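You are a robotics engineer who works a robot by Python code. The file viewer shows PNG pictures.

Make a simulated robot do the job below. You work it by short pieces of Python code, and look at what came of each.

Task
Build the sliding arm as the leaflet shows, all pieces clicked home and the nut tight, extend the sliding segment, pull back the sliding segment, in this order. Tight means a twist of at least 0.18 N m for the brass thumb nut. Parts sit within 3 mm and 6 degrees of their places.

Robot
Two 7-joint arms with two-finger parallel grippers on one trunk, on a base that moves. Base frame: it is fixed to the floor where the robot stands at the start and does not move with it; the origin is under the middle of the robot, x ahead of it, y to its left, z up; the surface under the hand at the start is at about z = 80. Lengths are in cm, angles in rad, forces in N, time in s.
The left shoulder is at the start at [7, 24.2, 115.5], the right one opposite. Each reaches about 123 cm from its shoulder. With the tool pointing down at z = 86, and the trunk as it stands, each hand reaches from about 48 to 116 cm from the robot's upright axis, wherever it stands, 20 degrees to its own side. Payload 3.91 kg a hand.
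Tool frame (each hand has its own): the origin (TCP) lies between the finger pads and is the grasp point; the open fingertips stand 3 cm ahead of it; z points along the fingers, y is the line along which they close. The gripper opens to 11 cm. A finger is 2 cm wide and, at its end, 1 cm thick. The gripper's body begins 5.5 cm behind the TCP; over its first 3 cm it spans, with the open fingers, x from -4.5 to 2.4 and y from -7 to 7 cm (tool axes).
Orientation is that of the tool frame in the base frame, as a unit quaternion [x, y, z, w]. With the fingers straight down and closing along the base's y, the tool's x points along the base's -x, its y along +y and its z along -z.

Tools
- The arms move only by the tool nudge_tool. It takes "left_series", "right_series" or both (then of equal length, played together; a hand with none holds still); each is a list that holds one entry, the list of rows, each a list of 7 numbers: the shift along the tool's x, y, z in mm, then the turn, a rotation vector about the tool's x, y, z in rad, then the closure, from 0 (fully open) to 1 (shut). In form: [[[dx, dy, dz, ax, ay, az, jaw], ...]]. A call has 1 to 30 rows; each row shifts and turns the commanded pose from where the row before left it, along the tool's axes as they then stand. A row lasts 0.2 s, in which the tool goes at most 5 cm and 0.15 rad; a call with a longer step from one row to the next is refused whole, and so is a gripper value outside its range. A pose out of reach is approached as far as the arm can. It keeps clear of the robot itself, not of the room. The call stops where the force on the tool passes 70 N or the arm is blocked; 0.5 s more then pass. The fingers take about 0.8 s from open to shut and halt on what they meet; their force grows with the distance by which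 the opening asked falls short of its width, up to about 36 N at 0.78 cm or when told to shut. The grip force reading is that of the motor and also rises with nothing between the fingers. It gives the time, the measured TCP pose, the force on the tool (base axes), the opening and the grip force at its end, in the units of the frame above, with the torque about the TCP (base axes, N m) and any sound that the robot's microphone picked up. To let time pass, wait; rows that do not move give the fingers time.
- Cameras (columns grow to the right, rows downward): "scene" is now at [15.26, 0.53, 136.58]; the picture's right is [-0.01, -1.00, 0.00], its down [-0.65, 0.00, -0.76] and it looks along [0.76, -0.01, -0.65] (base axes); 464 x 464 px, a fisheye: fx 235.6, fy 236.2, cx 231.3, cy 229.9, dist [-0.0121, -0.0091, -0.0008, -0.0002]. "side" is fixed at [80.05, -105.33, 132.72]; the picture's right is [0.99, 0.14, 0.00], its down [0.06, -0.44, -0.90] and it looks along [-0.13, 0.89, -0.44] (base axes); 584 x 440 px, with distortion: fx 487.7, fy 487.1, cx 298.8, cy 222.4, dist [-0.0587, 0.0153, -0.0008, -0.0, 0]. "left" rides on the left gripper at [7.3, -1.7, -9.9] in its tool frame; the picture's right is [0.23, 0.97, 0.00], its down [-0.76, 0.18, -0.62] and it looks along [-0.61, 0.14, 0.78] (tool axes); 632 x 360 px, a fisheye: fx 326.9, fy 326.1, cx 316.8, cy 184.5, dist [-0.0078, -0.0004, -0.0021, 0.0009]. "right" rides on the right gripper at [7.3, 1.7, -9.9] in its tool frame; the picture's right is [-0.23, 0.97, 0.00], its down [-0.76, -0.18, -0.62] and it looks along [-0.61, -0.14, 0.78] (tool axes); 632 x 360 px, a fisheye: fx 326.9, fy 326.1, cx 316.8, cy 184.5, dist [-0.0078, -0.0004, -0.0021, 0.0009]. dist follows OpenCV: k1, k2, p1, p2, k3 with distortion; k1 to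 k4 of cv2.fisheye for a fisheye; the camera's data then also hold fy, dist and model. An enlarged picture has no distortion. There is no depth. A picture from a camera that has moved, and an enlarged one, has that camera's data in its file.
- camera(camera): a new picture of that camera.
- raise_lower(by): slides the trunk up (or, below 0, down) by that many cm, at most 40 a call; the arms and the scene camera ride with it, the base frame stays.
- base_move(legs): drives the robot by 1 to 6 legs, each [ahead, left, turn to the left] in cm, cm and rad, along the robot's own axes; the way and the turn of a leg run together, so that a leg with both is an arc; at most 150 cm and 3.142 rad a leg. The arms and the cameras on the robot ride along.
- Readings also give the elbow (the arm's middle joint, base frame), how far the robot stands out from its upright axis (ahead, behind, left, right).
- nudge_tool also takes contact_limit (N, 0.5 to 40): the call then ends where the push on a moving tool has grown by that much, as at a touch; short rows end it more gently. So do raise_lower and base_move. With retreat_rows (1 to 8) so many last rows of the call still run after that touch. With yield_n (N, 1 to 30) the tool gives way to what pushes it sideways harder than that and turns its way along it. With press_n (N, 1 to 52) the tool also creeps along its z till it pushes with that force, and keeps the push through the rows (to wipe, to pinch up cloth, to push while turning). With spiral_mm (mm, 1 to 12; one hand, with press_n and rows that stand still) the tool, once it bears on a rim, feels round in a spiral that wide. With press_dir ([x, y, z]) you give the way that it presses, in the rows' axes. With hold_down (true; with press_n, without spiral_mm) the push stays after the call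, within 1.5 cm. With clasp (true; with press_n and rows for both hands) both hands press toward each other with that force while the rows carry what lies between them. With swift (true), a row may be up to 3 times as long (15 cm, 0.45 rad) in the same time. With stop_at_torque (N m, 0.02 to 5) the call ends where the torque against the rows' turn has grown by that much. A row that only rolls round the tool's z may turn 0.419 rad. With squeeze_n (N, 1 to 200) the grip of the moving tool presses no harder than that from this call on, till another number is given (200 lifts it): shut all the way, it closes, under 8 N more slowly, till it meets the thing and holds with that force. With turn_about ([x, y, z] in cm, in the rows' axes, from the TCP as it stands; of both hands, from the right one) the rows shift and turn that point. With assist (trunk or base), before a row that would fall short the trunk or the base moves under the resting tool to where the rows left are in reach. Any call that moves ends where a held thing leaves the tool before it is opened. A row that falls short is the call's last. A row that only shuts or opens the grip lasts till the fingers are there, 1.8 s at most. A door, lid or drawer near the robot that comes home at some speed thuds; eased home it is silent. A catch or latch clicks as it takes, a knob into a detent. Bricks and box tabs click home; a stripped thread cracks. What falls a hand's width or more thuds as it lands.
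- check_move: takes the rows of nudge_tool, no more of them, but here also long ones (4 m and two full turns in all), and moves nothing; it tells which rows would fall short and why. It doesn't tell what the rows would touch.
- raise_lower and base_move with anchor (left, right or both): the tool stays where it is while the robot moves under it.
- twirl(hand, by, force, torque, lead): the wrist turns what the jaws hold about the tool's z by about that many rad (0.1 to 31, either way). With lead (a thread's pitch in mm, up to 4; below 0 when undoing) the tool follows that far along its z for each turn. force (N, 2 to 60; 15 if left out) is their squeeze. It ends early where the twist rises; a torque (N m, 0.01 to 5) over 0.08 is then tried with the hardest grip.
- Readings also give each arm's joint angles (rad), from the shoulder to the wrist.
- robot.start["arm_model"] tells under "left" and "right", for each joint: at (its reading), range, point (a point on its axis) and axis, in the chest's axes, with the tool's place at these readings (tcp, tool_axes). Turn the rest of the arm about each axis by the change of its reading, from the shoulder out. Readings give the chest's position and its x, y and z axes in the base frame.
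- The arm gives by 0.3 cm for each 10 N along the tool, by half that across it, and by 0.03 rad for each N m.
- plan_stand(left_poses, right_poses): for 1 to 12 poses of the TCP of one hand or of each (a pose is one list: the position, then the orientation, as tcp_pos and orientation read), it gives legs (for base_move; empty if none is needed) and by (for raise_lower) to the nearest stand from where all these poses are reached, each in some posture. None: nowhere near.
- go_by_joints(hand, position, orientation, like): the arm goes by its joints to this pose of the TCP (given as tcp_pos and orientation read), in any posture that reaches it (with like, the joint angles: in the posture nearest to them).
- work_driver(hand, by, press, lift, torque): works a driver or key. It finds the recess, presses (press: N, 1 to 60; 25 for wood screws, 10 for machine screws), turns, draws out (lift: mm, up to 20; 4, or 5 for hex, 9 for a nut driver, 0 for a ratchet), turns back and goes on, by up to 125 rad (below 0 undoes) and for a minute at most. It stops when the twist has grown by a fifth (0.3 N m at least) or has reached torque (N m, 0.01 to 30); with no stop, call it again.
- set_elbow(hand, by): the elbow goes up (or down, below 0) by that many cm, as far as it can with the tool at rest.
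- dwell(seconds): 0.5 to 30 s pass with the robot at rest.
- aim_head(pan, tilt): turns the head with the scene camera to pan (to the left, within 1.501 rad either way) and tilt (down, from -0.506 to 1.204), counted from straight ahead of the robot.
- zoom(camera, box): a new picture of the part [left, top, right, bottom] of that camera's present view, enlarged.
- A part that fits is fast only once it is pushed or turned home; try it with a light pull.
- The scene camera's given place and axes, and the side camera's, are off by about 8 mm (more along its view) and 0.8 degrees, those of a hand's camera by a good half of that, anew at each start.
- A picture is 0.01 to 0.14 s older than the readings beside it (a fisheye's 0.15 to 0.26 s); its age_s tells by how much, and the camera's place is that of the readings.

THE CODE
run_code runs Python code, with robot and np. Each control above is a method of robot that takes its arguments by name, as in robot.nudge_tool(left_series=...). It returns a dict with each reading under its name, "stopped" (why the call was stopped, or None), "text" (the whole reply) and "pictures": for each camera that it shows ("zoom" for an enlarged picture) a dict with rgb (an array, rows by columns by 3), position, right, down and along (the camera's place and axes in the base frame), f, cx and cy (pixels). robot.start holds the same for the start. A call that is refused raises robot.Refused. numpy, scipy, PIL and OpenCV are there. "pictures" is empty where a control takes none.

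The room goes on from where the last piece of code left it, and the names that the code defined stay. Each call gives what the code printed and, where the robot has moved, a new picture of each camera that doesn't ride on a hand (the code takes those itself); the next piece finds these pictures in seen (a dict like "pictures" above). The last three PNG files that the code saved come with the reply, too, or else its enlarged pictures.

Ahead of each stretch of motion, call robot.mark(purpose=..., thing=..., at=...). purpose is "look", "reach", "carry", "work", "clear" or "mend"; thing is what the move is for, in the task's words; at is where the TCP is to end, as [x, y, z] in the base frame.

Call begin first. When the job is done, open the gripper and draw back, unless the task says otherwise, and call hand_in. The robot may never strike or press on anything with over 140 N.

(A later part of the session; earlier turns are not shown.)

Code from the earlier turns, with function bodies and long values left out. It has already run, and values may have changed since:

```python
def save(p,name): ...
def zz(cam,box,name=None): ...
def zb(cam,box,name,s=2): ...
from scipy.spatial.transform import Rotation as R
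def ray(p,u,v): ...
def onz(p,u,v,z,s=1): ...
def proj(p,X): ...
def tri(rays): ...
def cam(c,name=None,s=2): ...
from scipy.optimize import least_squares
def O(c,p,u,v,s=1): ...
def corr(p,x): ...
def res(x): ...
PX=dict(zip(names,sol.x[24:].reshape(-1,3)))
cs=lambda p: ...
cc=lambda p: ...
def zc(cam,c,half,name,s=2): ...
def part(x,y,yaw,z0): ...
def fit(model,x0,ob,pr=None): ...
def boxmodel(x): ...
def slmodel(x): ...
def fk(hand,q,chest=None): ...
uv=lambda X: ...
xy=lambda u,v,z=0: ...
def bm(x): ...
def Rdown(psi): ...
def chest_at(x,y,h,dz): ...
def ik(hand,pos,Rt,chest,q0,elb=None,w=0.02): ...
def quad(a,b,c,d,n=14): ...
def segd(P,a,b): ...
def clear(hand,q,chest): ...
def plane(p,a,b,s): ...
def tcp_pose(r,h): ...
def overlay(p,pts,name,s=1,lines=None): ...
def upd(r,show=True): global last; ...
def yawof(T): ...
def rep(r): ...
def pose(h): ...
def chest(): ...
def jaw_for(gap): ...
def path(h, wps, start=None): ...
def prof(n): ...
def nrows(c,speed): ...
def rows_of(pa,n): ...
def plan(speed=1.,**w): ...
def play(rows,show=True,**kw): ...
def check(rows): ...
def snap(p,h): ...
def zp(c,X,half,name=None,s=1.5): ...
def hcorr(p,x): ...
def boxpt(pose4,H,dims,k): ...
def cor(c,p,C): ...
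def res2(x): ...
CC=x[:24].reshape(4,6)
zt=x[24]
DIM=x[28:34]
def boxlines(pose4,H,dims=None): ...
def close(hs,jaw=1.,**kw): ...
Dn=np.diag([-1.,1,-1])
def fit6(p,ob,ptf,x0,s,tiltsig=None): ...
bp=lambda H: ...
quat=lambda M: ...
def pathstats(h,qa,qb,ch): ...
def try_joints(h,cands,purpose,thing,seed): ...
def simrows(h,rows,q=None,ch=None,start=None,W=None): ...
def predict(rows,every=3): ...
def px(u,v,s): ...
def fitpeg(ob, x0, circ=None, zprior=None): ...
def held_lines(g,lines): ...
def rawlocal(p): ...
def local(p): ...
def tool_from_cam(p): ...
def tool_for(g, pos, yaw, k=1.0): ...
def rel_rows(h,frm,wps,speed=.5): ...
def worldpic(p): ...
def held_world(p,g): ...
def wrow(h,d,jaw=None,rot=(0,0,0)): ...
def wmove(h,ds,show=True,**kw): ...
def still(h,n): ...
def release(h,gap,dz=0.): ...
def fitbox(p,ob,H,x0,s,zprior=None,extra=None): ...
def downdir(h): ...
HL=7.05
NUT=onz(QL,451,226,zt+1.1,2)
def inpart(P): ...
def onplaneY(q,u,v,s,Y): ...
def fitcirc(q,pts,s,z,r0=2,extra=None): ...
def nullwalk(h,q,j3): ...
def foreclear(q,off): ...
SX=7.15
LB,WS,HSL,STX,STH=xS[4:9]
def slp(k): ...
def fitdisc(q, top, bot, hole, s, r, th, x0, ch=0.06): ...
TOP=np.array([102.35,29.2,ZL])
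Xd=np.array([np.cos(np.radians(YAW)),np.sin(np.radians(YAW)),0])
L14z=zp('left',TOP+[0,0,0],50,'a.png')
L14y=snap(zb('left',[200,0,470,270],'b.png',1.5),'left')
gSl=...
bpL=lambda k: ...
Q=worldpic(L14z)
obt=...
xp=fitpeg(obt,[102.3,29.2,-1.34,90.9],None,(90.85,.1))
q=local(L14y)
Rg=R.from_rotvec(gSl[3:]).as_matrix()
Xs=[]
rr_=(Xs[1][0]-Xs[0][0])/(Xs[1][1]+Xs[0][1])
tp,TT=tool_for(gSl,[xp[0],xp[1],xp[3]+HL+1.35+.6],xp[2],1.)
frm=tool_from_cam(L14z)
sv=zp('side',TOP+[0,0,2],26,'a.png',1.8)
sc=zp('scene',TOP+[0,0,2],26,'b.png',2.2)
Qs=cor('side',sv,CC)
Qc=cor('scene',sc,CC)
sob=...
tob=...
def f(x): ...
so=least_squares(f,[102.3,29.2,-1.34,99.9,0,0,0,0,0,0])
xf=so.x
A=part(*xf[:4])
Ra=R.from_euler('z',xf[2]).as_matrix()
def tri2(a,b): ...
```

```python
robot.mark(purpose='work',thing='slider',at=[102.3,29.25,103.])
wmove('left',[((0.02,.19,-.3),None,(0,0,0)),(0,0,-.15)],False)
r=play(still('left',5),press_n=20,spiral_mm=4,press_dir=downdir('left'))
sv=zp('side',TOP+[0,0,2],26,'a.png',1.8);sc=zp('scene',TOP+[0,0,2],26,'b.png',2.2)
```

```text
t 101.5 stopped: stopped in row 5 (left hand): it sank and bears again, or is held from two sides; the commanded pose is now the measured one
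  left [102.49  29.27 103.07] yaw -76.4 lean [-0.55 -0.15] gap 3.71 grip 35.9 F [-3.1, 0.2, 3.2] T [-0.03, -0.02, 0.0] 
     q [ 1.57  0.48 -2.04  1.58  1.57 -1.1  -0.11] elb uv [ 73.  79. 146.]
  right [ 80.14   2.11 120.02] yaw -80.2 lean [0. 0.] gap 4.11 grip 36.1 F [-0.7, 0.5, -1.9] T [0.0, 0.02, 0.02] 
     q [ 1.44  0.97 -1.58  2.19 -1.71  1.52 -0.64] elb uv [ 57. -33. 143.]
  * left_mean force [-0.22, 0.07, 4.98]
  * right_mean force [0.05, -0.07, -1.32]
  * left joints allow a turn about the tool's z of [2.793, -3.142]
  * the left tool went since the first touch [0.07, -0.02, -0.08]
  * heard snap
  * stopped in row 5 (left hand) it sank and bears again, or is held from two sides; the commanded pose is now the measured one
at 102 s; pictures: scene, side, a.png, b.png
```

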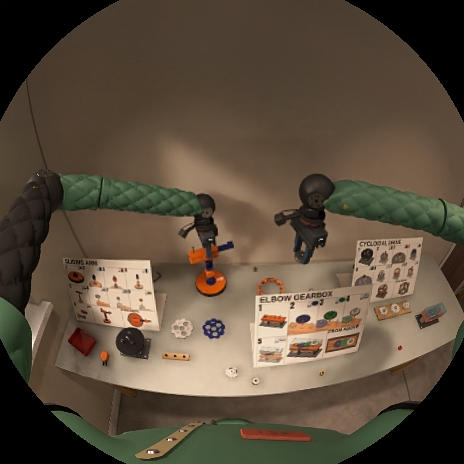

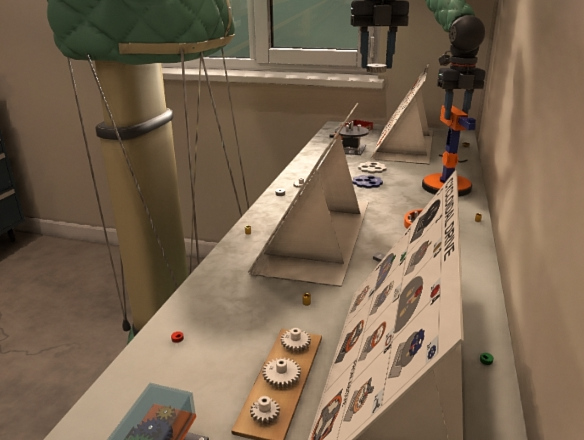

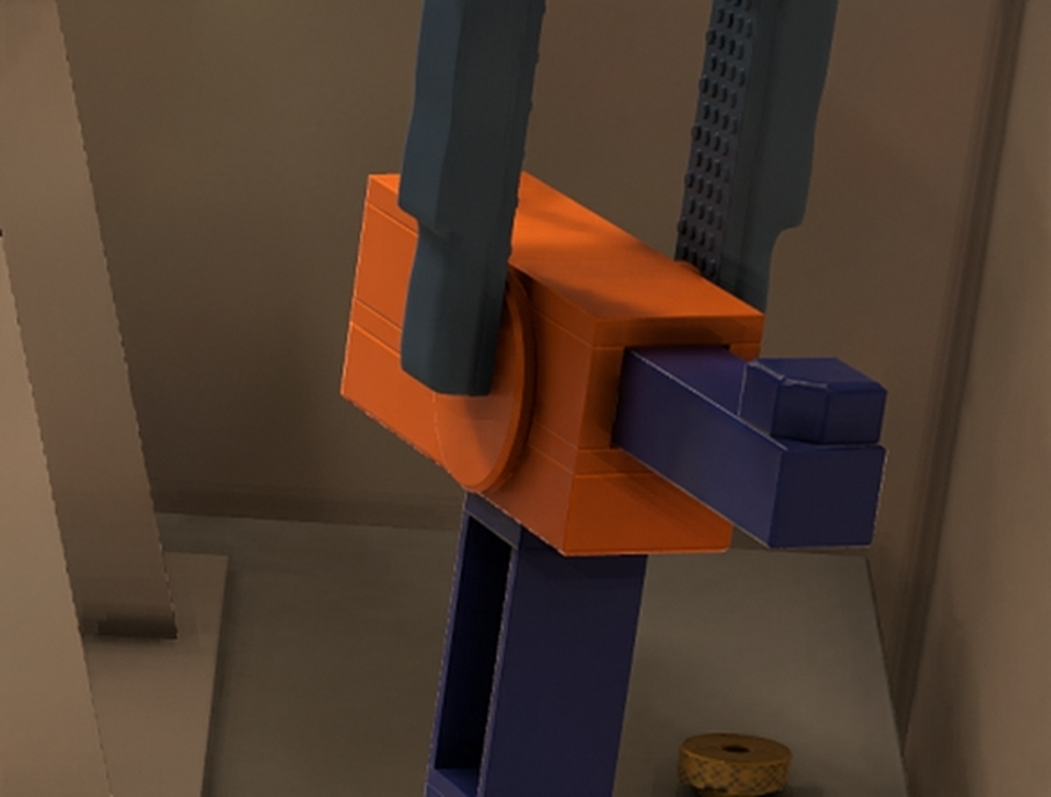

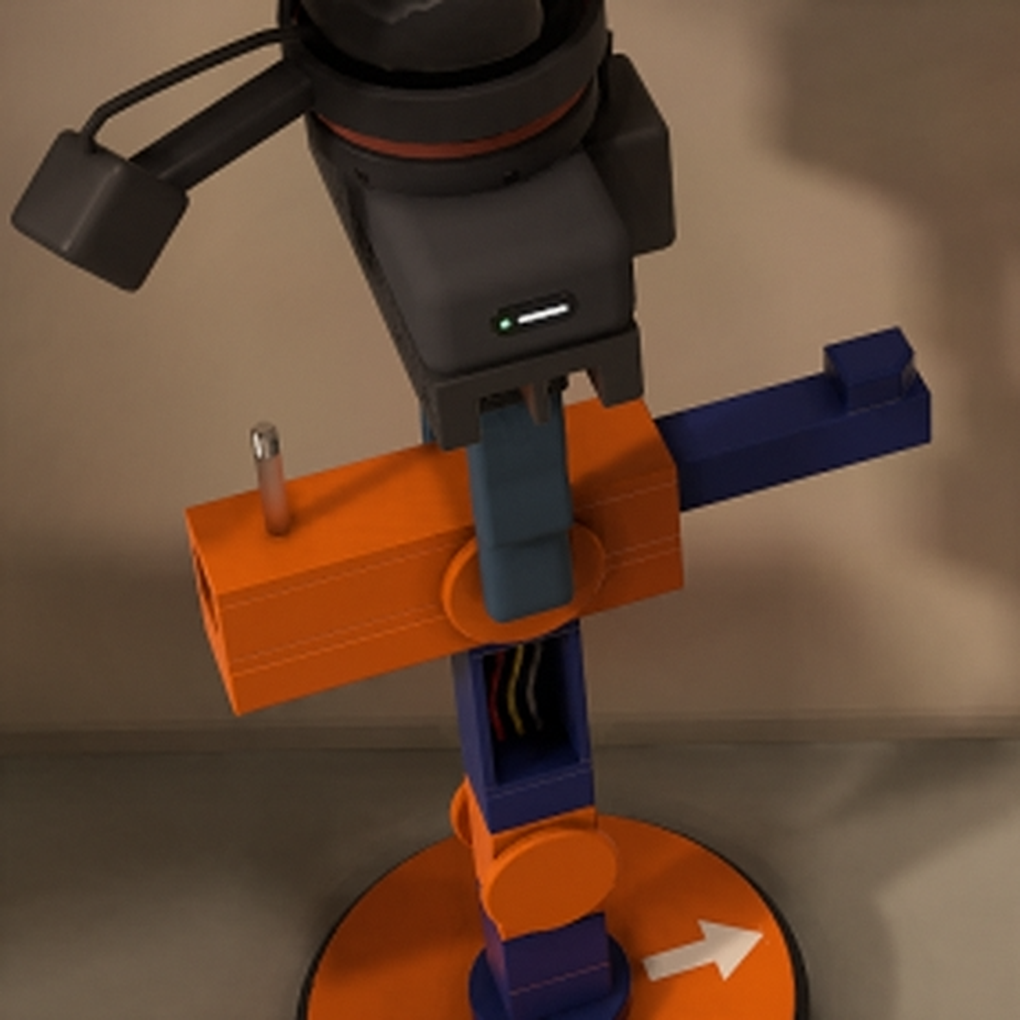

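```python
robot.mark(purpose='work',thing='slider (light pull)',at=[102.4,29.25,103.3])
r=wmove('left',[(-.04,0,.16),(0,0,.15),(0,0,0),(0,0,0),(0,0,0)])
wz=zb('side',[455,105,495,160],'a.png',2)
Qw=cor('side',wz,CC)
lines=[(xy(uu,110,80),xy(uu,110,100)) for uu in(110,111,112)]+[(xy(109.2,40,zt),xy(109.2,107.5,zt))]
overlay(Qw,[NUT],'b.png',2,lines);
```

```text
t 102.6 stopped: None
  left [102.46  29.21 103.15] yaw -76.4 lean [-0.19 -0.43] gap 3.71 grip 35.3 F [-1.1, -1.1, -7.3] T [-0.16, -0.08, 0.01] 
     q [ 1.57  0.49 -2.04  1.59  1.56 -1.09 -0.11] elb uv [ 73.  80. 146.]
  right [ 80.14   1.97 120.12] yaw -80.2 lean [0.16 0.01] gap 4.11 grip 35.8 F [0.1, 0.4, -1.2] T [-0.01, -0.01, 0.0] 
     q [ 1.44  0.97 -1.58  2.19 -1.71  1.52 -0.64] elb uv [ 57. -34. 143.]
  * left_mean force [-1.47, -2.05, -6.54]
  * right_mean force [0.21, -0.09, -1.26]
  * left joints allow a turn about the tool's z of [2.793, -3.142]
at 103 s; pictures: scene, side, a.png, b.png
```

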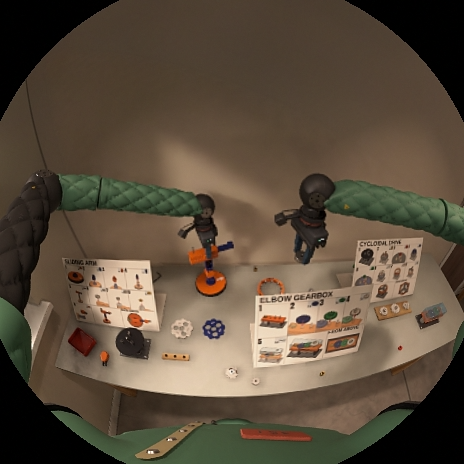

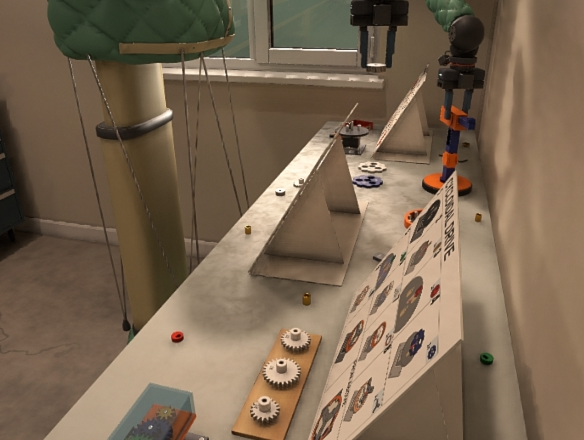

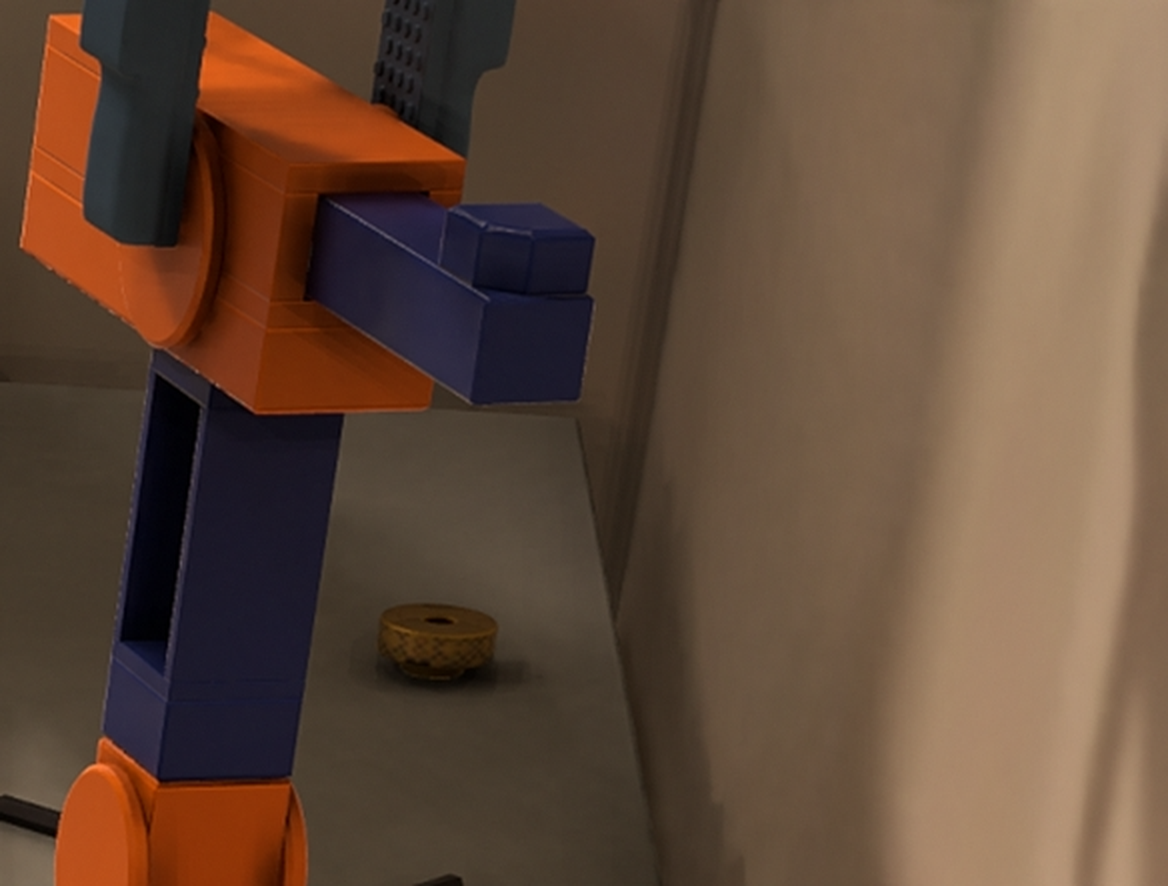

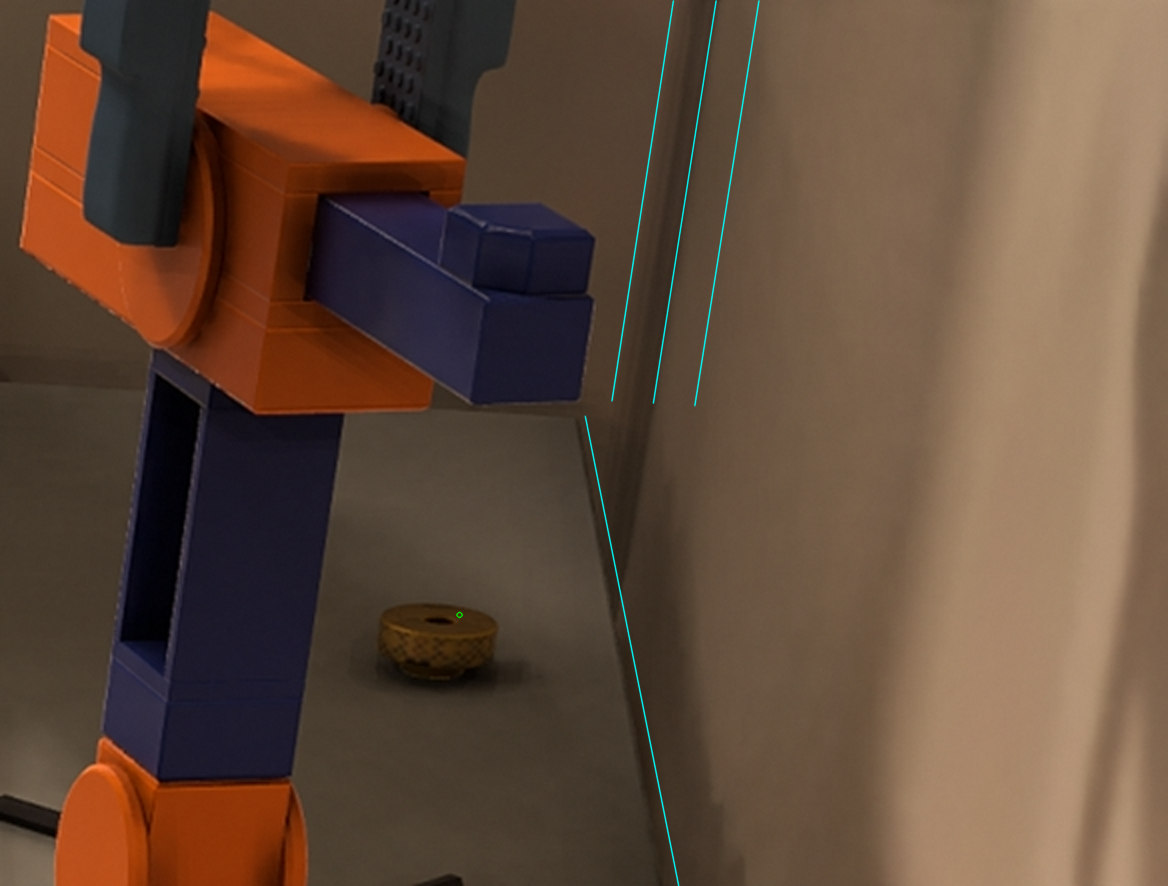

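```python
tl=pose('left')[0]
STUD=np.array([102.32,29.25,97.95+HSL+STH])+(STX-SX)*Xd;print(STUD)
NUTh=xy(104.7,84.8,90.5)
wl=[(tl+[0,0,7.5],None,jaw_for(6)),(xy(99,58,111),-50,jaw_for(5.5)),(xy(102.5,79,101),-10,jaw_for(4.6)),(NUTh,-7,None)]
robot.mark(purpose='clear',thing='slider',at=[float(v) for v in tl+[0,0,7.5]])
release('left',5.6,-.22)
rl=plan(left=wl);print(check(rl));predict(rl,4)
robot.mark(purpose='reach',thing='brass thumb nut',at=[float(v) for v in NUTh])
r=play(rl,False)
er=STUD+2.4*Xd+[0,0,1.5+3.25]
rr=plan(right=[((94,22,117),-78,None),(er,-77,None)],speed=.8);print(check(rr))
robot.mark(purpose='carry',thing='wide weight',at=[float(v) for v in er])
r=play(rr)
R15z=zp('right',STUD+1.2*Xd+[0,0,1],85,'a.png');L16z=zp('left',NUT,40,'b.png');sv=zb('side',[415,20,505,160],'c.png',1.7)
```

```text
[101.13  34.37 105.28]
every row is in reach
left 3 [ 1.67  0.58 -2.02  1.65  1.63 -1.16  0.01] err 0.0 {'fore': 25.4, 'upper': 40.7, 'tool': 14.8, 'elb': array([ 72.,  83., 150.])}
left 7 [ 1.68  0.8  -2.06  1.64  1.63 -1.15  0.21] err 0.0 {'fore': 21.8, 'upper': 43.6, 'tool': 8.3, 'elb': array([ 65.,  93., 150.])}
left 11 [ 1.58  0.88 -2.09  1.41  1.67 -1.06  0.42] err 0.0 {'fore': 15.9, 'upper': 41.3, 'tool': 6.9, 'elb': array([ 62.,  96., 145.])}
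left 15 [ 1.4   0.8  -2.07  1.12  1.75 -0.95  0.3 ] err 0.0 {'fore': 8.2, 'upper': 34.3, 'tool': 9.2, 'elb': array([ 64.,  93., 138.])}
every row is in reach
t 111.5 stopped: None
  left [114.4   71.37  90.26] yaw -7.5 lean [ 0.11 -0.12] gap 4.61 grip 0.0 F [-0.1, -0.2, -0.4] T [0.01, -0.01, -0.01] 
     q [ 1.4   0.8  -2.05  1.14  1.72 -0.95  0.32] elb uv [ 64.  94. 138.]
  right [101.69  31.71 110.  ] yaw -77.4 lean [0.16 0.02] gap 4.11 grip 36.1 F [0.1, -0.1, -0.3] T [0.02, -0.03, -0.03] 
     q [ 1.36  0.28 -1.61  1.5  -1.77  1.45 -0.68] elb uv [ 76.  -2. 136.]
  * right joints allow a turn about the tool's z of [4.014, -2.269]
at 112 s; pictures: scene, side, a.png, b.png, c.png
```

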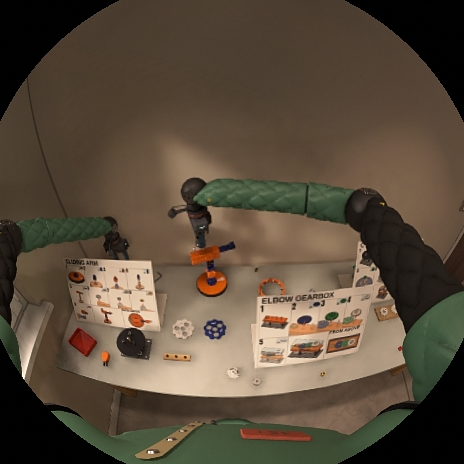

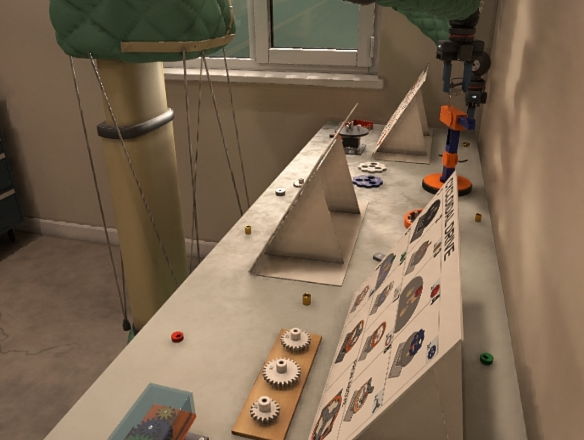

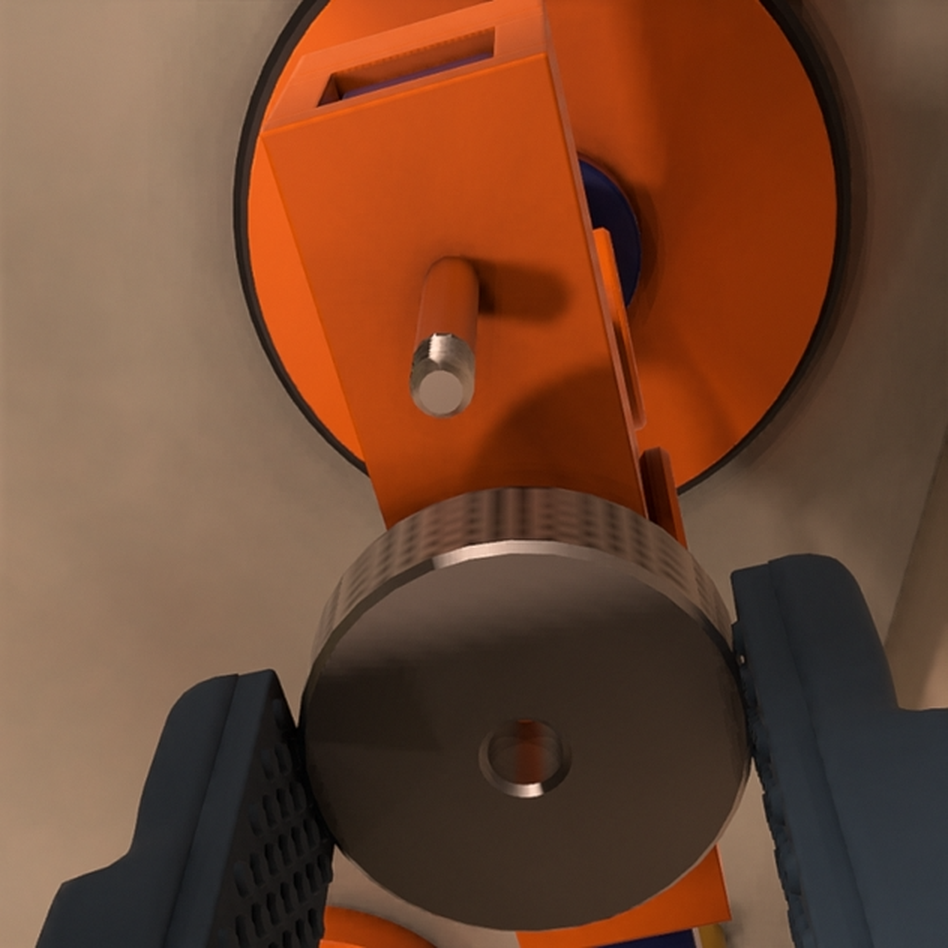

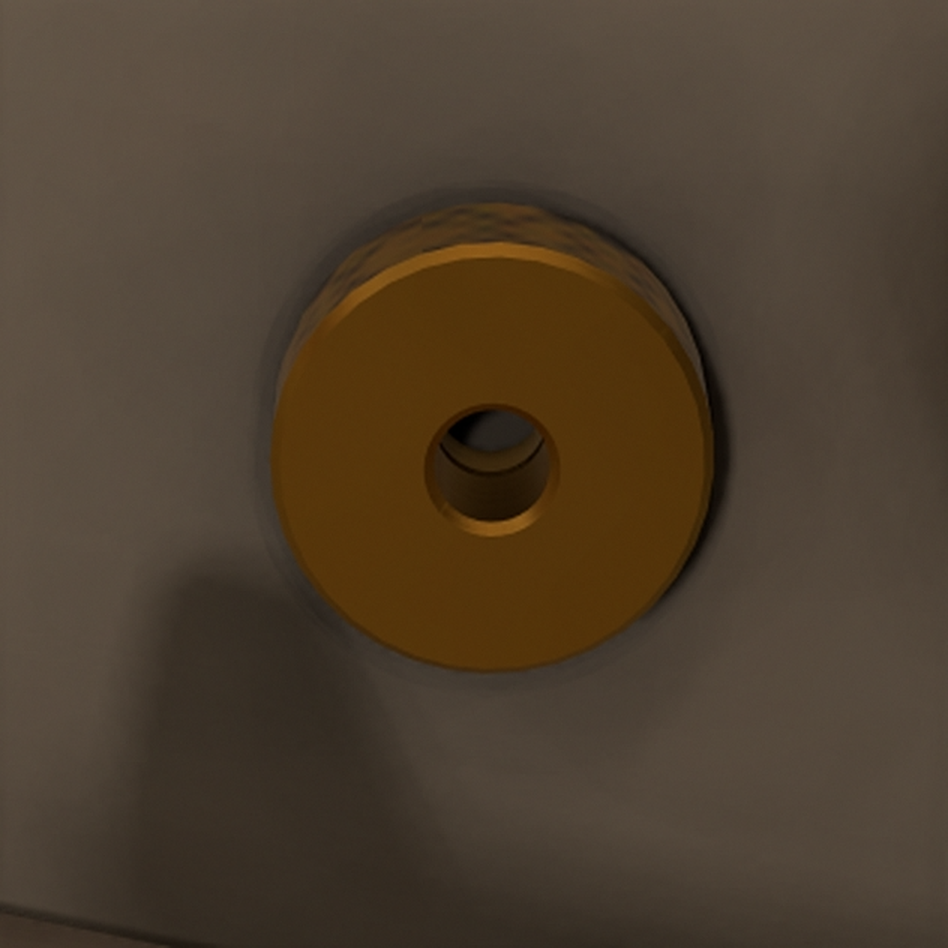

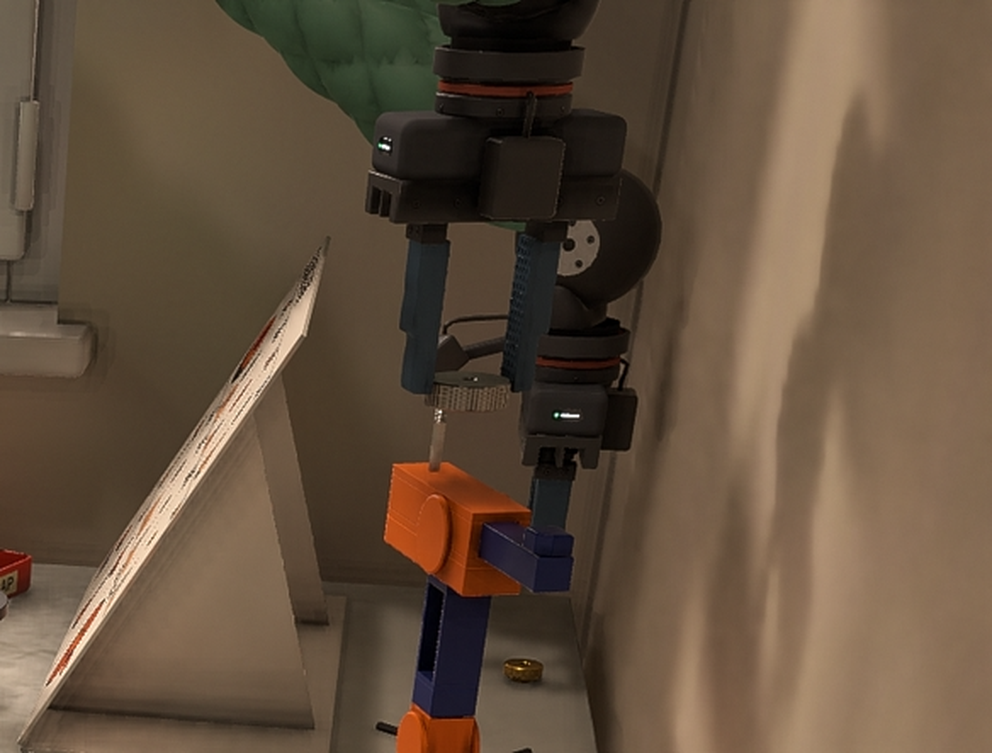

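```python
Q=worldpic(R15z)
xa=fitpeg([(Q,tuple(slp(k)),u,v,1.5,.02) for k,u,v in[((0,-WS/2,HSL),262,134),((0,WS/2,HSL),547,54),((LB,WS/2,HSL),731,919),((STX,0,HSL+STH),440,393),((STX,0,HSL),452,281)]],[102.3,29.2,-1.34,98])
ST=onz(Q,440,393,xa[3]+HSL+STH,1.5);print('stud top',ST)
for r_,th in((2.05,1.2),(2.1,1.2),(2.1,1.1)):
    gw=fitdisc(local(R15z),[(301,735),(520,540),(749,748),(530,931),(380,583),(670,588)],[(520,486),(400,520),(640,518)],(525,758),1.5,r_,th,[0,0,-3.3])
gw=fitdisc(local(R15z),[(301,735),(520,540),(749,748),(530,931),(380,583),(670,588)],[(520,486),(400,520),(640,518)],(525,758),1.5,2.1,1.2,[0,0,-3.3])
t,T=tool_from_cam(R15z);Wc=t+T@Dn@gw;print(Wc,ST-Wc)
```

```text
fit [102.07  29.03  98.12] yaw -76.51 [] rms 0.63
stud top [100.82  34.12 105.45]
disc [ 0.03 -0.07 -3.43] max res 0.038
disc [ 0.21 -0.1  -3.72] max res 0.042
disc [ 0.17 -0.1  -3.56] max res 0.051
disc [ 0.21 -0.1  -3.72] max res 0.042
[101.56  31.41 106.13] [-0.74  2.71 -0.68]
at 112 s; pictures: none, as the robot has not moved
```

```python
gw=np.array([.1,-.08,-3.55]);Wc=t+T@Dn@gw;d=ST-Wc;print(d)
robot.mark(purpose='carry',thing='wide weight',at=[float(ST[0]),float(ST[1]),105.7])
r=wmove('right',[(d[0]*.25,d[1]*.25,0),(d[0]*.5,d[1]*.5,-.1),(d[0]*.25,d[1]*.25,d[2]+.5)])
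sv=zp('side',ST,14,'a.png',1.6);sc=zp('scene',ST,14,'b.png',2);R16z=zp('right',ST,80,'c.png')
```

```text
[-0.74  2.6  -0.84]
t 112.6 stopped: None
  left [114.41  71.37  90.25] yaw -7.5 lean [ 0.11 -0.12] gap 4.61 grip 0.0 F [0.7, 1.2, 1.2] T [-0.01, 0.0, -0.03] 
     q [ 1.4   0.8  -2.05  1.14  1.72 -0.95  0.32] elb uv [ 64.  94. 138.]
  right [101.    34.3  109.49] yaw -77.4 lean [0.16 0.02] gap 4.11 grip 36.5 F [0.5, -1.1, -1.7] T [0.03, -0.02, 0.01] 
     q [ 1.36  0.24 -1.62  1.49 -1.78  1.45 -0.65] elb uv [ 76.  -0. 136.]
  * right joints allow a turn about the tool's z of [4.014, -2.269]
at 113 s; pictures: scene, side, a.png, b.png, c.png
```

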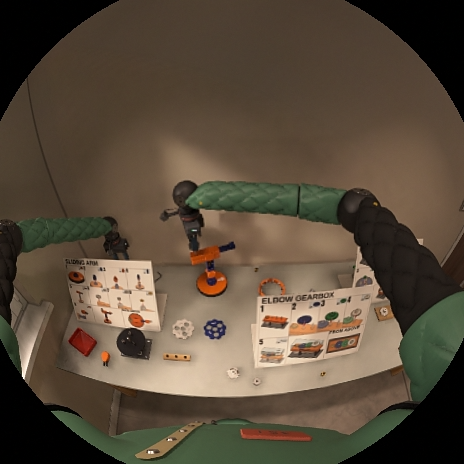

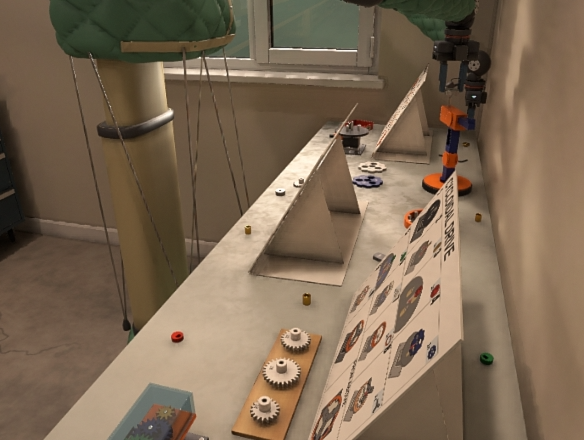

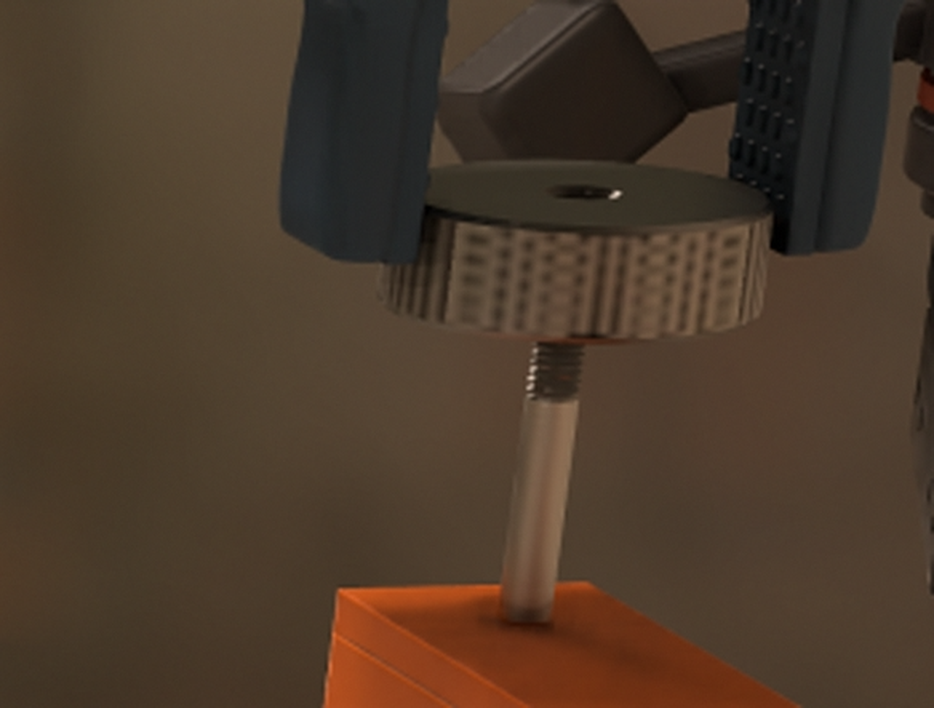

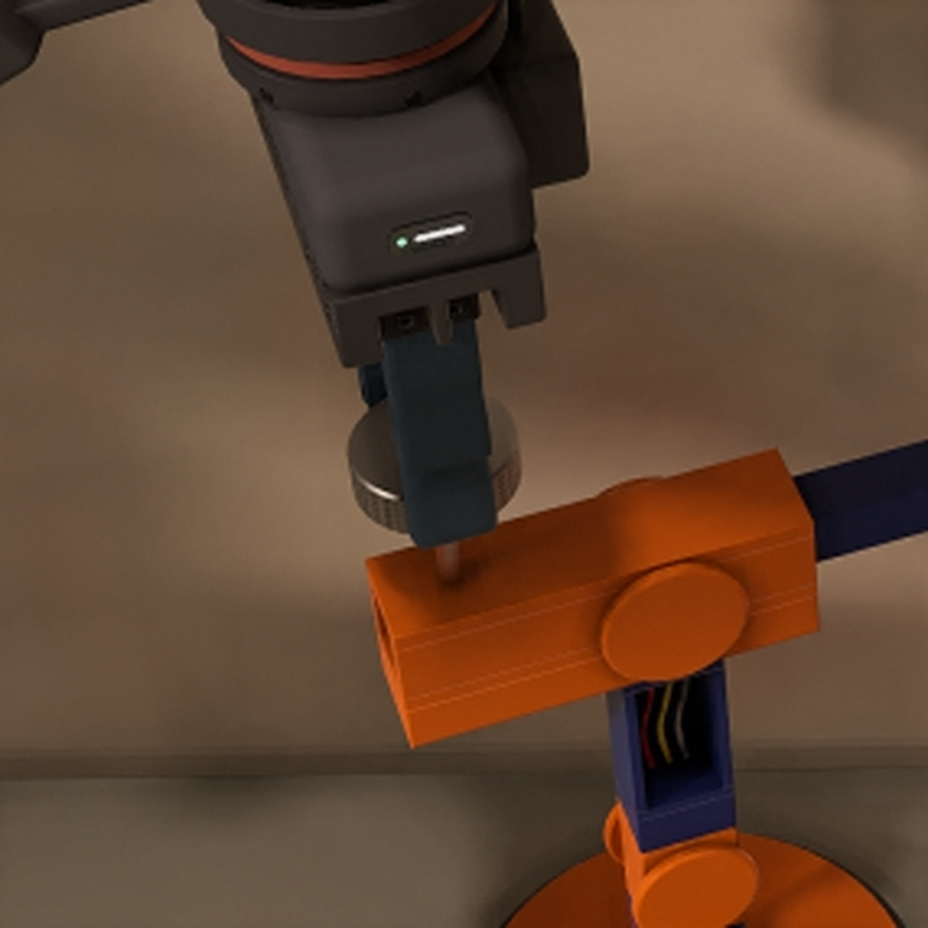

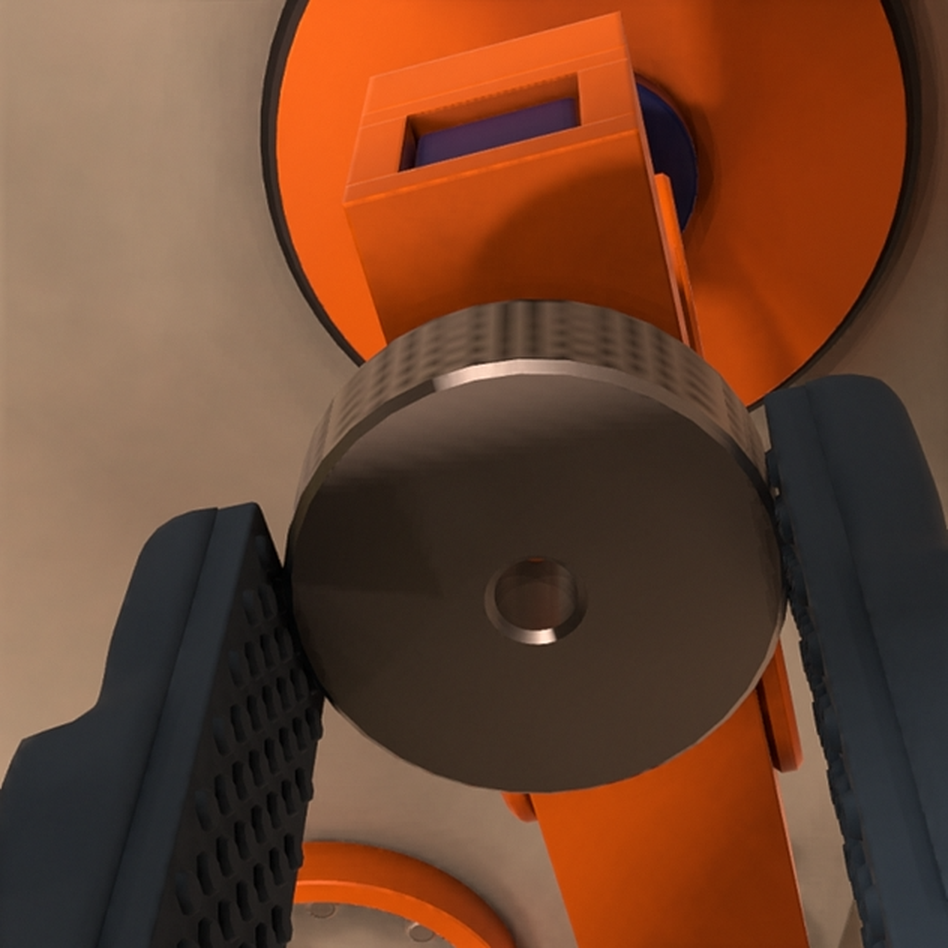

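```python
robot.mark(purpose='carry',thing='wide weight',at=[100.9,34.3,105.7])
r=wmove('right',[(-.13,.02,-.15)]+[(0,0,-.35)]*3+[(0,0,-.5)]*4+[(0,0,-.25)]*4,contact_limit=4)
sv=zp('side',ST-[0,0,1.5],16,'a.png',1.6)
```

```text
t 114.9 stopped: stopped in row 9 (right hand): the force on the tool changed by as much as was asked; the commanded pose now lies on the row's line, as far along as the tool got
  left [114.35  71.34  90.37] yaw -7.5 lean [ 0.11 -0.12] gap 4.61 grip 0.1 F [0.3, -0.6, -0.8] T [0.02, 0.01, -0.01] 
     q [ 1.4   0.8  -2.06  1.15  1.72 -0.95  0.32] elb uv [ 64.  94. 138.]
  right [100.8   34.33 106.71] yaw -77.3 lean [0.14 0.18] gap 4.11 grip 35.9 F [3.2, 2.1, 0.2] T [0.03, -0.11, 0.01] 
     q [ 1.33  0.23 -1.63  1.48 -1.81  1.42 -0.65] elb uv [ 76.  -0. 134.]
  * right joints allow a turn about the tool's z of [4.189, -2.269]
  * stopped in row 9 (right hand) the force on the tool changed by as much as was asked; the commanded pose now lies on the row's line, as far along as the tool got
at 115 s; pictures: scene, side, a.png
```

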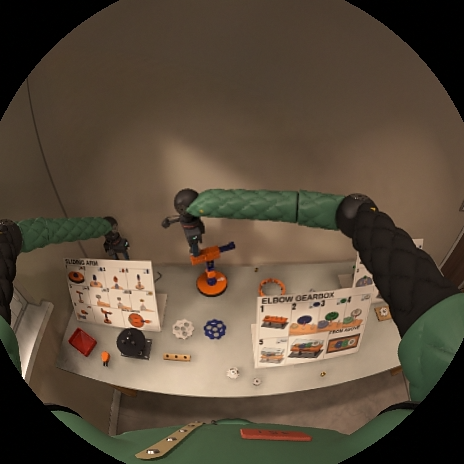

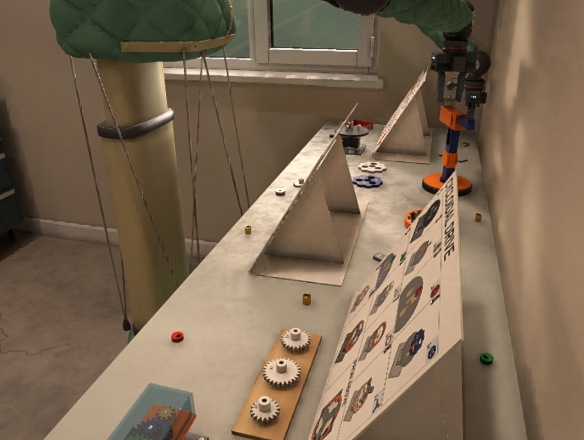

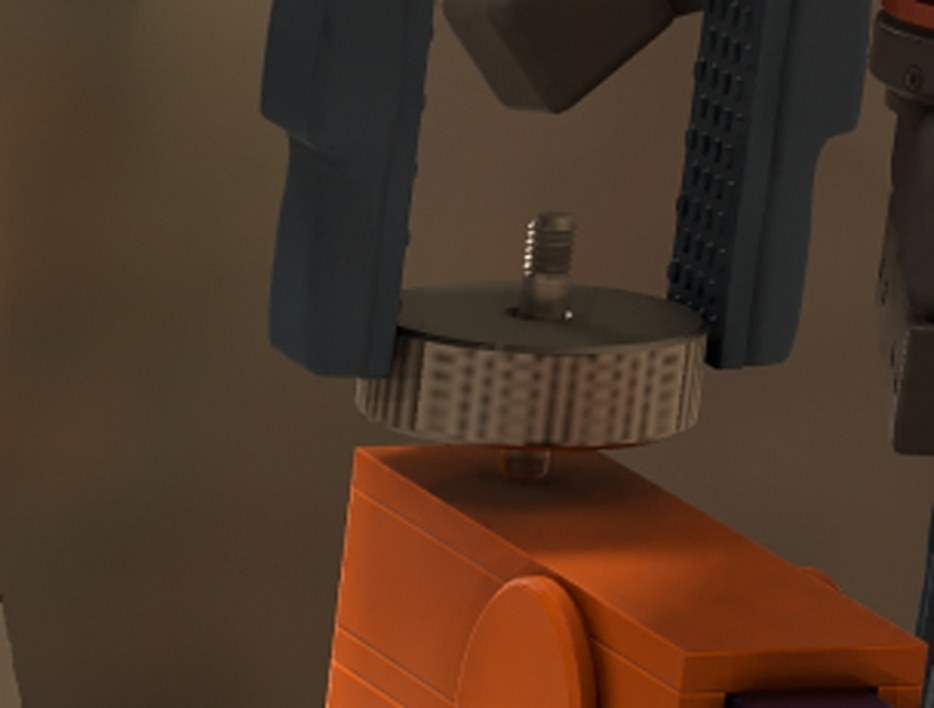

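```python
r=wmove('right',[(.07,.045,-.1)]+[(0,0,-.2)]*5,contact_limit=6)
sv=zp('side',ST-[0,0,1.5],16,'a.png',1.6)
```

```text
t 116.8 stopped: stopped in row 6 (right hand): the force on the tool changed by as much as was asked; the commanded pose now lies on the row's line, as far along as the tool got
  left [114.19  71.17  90.25] yaw -7.5 lean [ 0.11 -0.12] gap 4.61 grip 0.1 F [-0.2, -0.7, -0.8] T [0.0, -0.01, 0.03] 
     q [ 1.4   0.8  -2.05  1.15  1.72 -0.95  0.32] elb uv [ 64.  94. 138.]
  right [101.07  34.41 105.8 ] yaw -77.3 lean [0. 0.] gap 4.11 grip 36.6 F [0.2, 0.1, -0.4] T [0.0, 0.0, 0.0] 
     q [ 1.32  0.23 -1.64  1.46 -1.81  1.42 -0.66] elb uv [ 76.   0. 134.]
  * right joints allow a turn about the tool's z of [4.189, -2.269]
  * stopped in row 6 (right hand) the force on the tool changed by as much as was asked; the commanded pose now lies on the row's line, as far along as the tool got
at 117 s; pictures: scene, side, a.png
```

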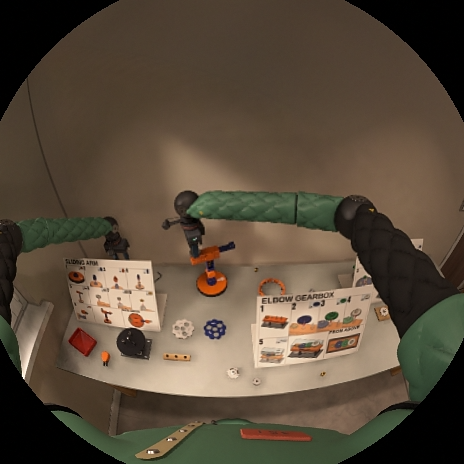

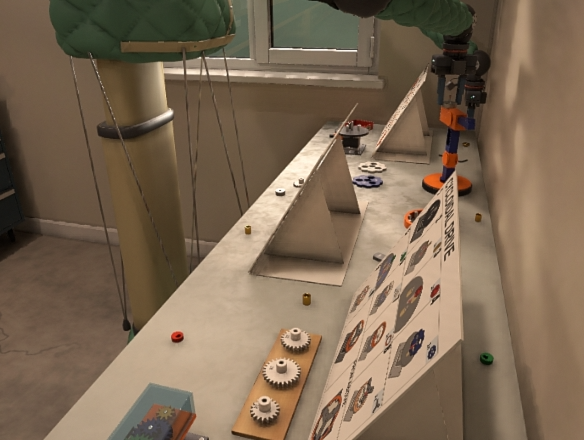

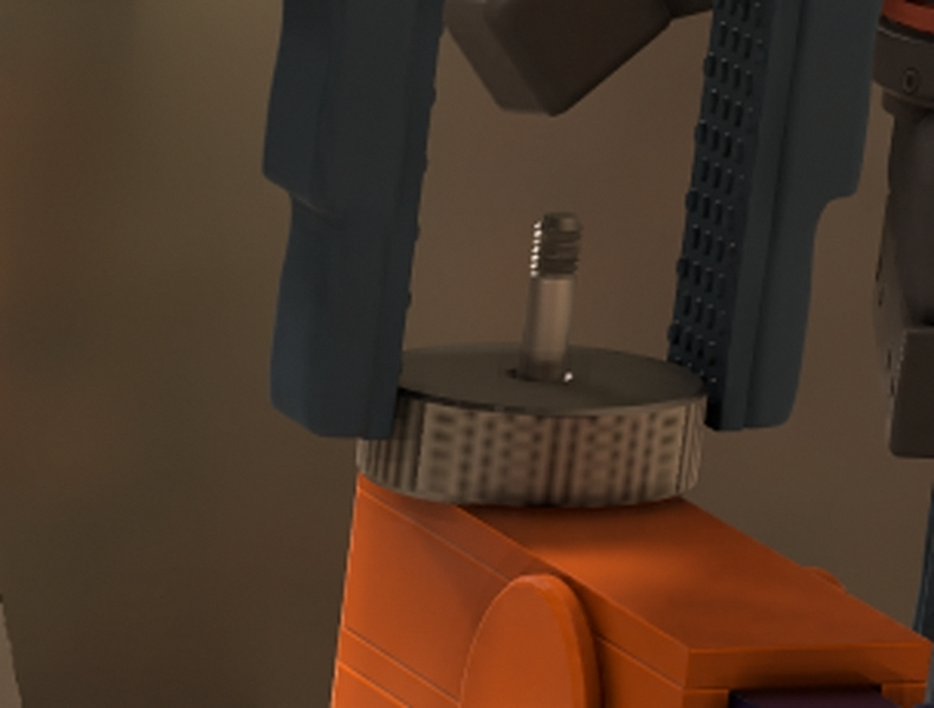

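```python
TW=pose('right')[0].copy();TWc=tool_from_cam(snap(cam('right'),'right'))[0];print(TW,TWc)
QL=worldpic(L16z)
for th in(1.0,1.15): print(fitcirc(QL,[(271,460),(492,241),(713,450),(490,673),(340,615),(645,615),(335,305),(650,305)],1.5,zt-.15+th-.06),fitcirc(QL,[(492,404),(425,470),(492,537),(560,470)],1.5,zt-.15+th),fitcirc(QL,[(495,203),(400,222),(590,226)],1.5,zt+.15))
Qw=cor('side',wz,CC);P0=onz(Qw,437,672,zt,2);o,d=ray(Qw,*px(438,621,2));s_=((P0-o)[:2]@d[:2])/(d[:2]@d[:2]);print('nut height',(o+s_*d)[2]-zt,uv(P0))
SW=PX['smallwt'].copy();tr=pose('right')[0]
wr=[(tr+[0,0,5.5],None,jaw_for(5.5)),(xy(88,42,115),-80,None),(xy(66,35,112),-86,jaw_for(5)),(xy(54,26,99),-90,None),((SW[0],SW[1],89.5),-90,jaw_for(4.6))]
rr=plan(right=wr);print(len(rr['right']),check(rr));predict(rr,3)
```

```text
[101.07  34.41 105.8 ] [100.97  34.42 105.87]
(array([114.5 ,  71.51,   1.3 ]), np.float64(0.01)) (array([114.51,  71.51,   0.4 ]), np.float64(0.004)) (array([114.52,  71.5 ,   1.32]), np.float64(0.0))
(array([114.44,  71.5 ,   1.29]), np.float64(0.01)) (array([114.45,  71.5 ,   0.4 ]), np.float64(0.004)) (array([114.52,  71.5 ,   1.32]), np.float64(0.0))
nut height 1.1798079236023256 [104.87  83.83  80.22]
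18 every row is in reach
right 2 [ 1.39  0.28 -1.59  1.58 -1.75  1.5  -0.58] err 0.0 {'fore': 26.7, 'upper': 25.3, 'tool': 15.2, 'elb': array([ 77.,  -2., 137.])}
right 5 [ 1.39  0.42 -1.6   1.92 -1.77  1.53 -0.33] err 0.0 {'fore': 25.5, 'upper': 25.1, 'tool': 15.8, 'elb': array([ 75., -10., 137.])}
right 8 [ 1.34  0.5  -1.65  2.19 -1.85  1.54 -0.08] err 0.0 {'fore': 23.0, 'upper': 23.0, 'tool': 11.0, 'elb': array([ 73., -14., 135.])}
right 11 [ 1.24  0.59 -1.75  2.4  -2.02  1.54  0.1 ] err 0.0 {'fore': 21.0, 'upper': 19.5, 'tool': 10.8, 'elb': array([ 69., -18., 131.])}
right 14 [ 1.1   0.69 -1.9   2.42 -2.29  1.46  0.14] err 0.0 {'fore': 17.9, 'upper': 17.2, 'tool': 10.2, 'elb': array([ 63., -23., 126.])}
right 17 [ 1.01  0.7  -1.98  2.3  -2.43  1.36  0.1 ] err 0.0 {'fore': 15.6, 'upper': 16.0, 'tool': 6.7, 'elb': array([ 60., -23., 122.])}
at 117 s; pictures: scene, side
```

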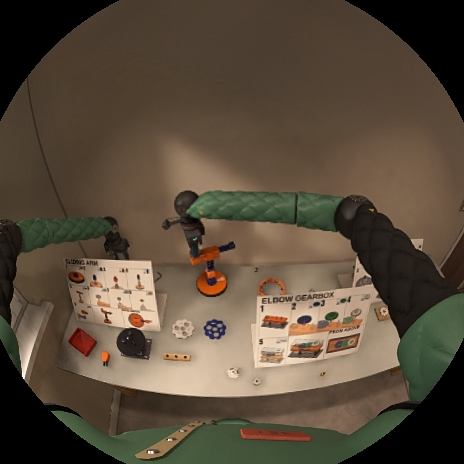

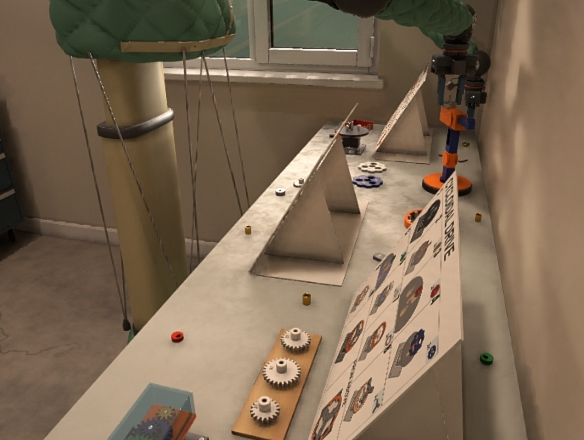

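```python
robot.mark(purpose='clear',thing='wide weight',at=[float(v) for v in tr+[0,0,5.5]])
release('right',5.5)
tpn=np.array([114.48,71.5,83.35])
pas={'left':path('left',[(tpn+[0,0,3],-7.2,None),(tpn,None,jaw_for(4.2))],tool_from_cam(L16z)),'right':path('right',wr)}
rows={h:rows_of(pas[h],20) for h in pas}
robot.mark(purpose='reach',thing='small weight and brass thumb nut',at=[float(SW[0]),float(SW[1]),89.5])
r=play(rows)
R17z=zp('right',SW,42,'a.png');t,T=pose('left');L17z=zp('left',t+T@[0,0,2.5],65,'b.png');sv=zb('side',[415,40,505,160],'c.png',1.7)
```

```text
t 122.2 stopped: None
  left [114.35  71.36  83.53] yaw -7.5 lean [-0.11  0.01] gap 4.21 grip 0.0 F [0.5, -0.1, -0.5] T [-0.01, 0.02, 0.0] 
     q [ 1.28  0.73 -2.03  0.99  1.76 -0.9   0.25] elb uv [ 65.  91. 133.]
  right [55.41 17.86 89.68] yaw -90.2 lean [0. 0.] gap 4.67 grip 0.0 F [-0.5, 0.3, -0.3] T [-0.03, 0.0, 0.01] 
     q [ 0.99  0.7  -1.96  2.29 -2.44  1.36  0.1 ] elb uv [ 59. -23. 122.]
  * left joints allow a turn about the tool's z of [3.142, -2.793]
  * right joints allow a turn about the tool's z of [3.665, -3.491]
at 122 s; pictures: scene, side, a.png, b.png, c.png
```

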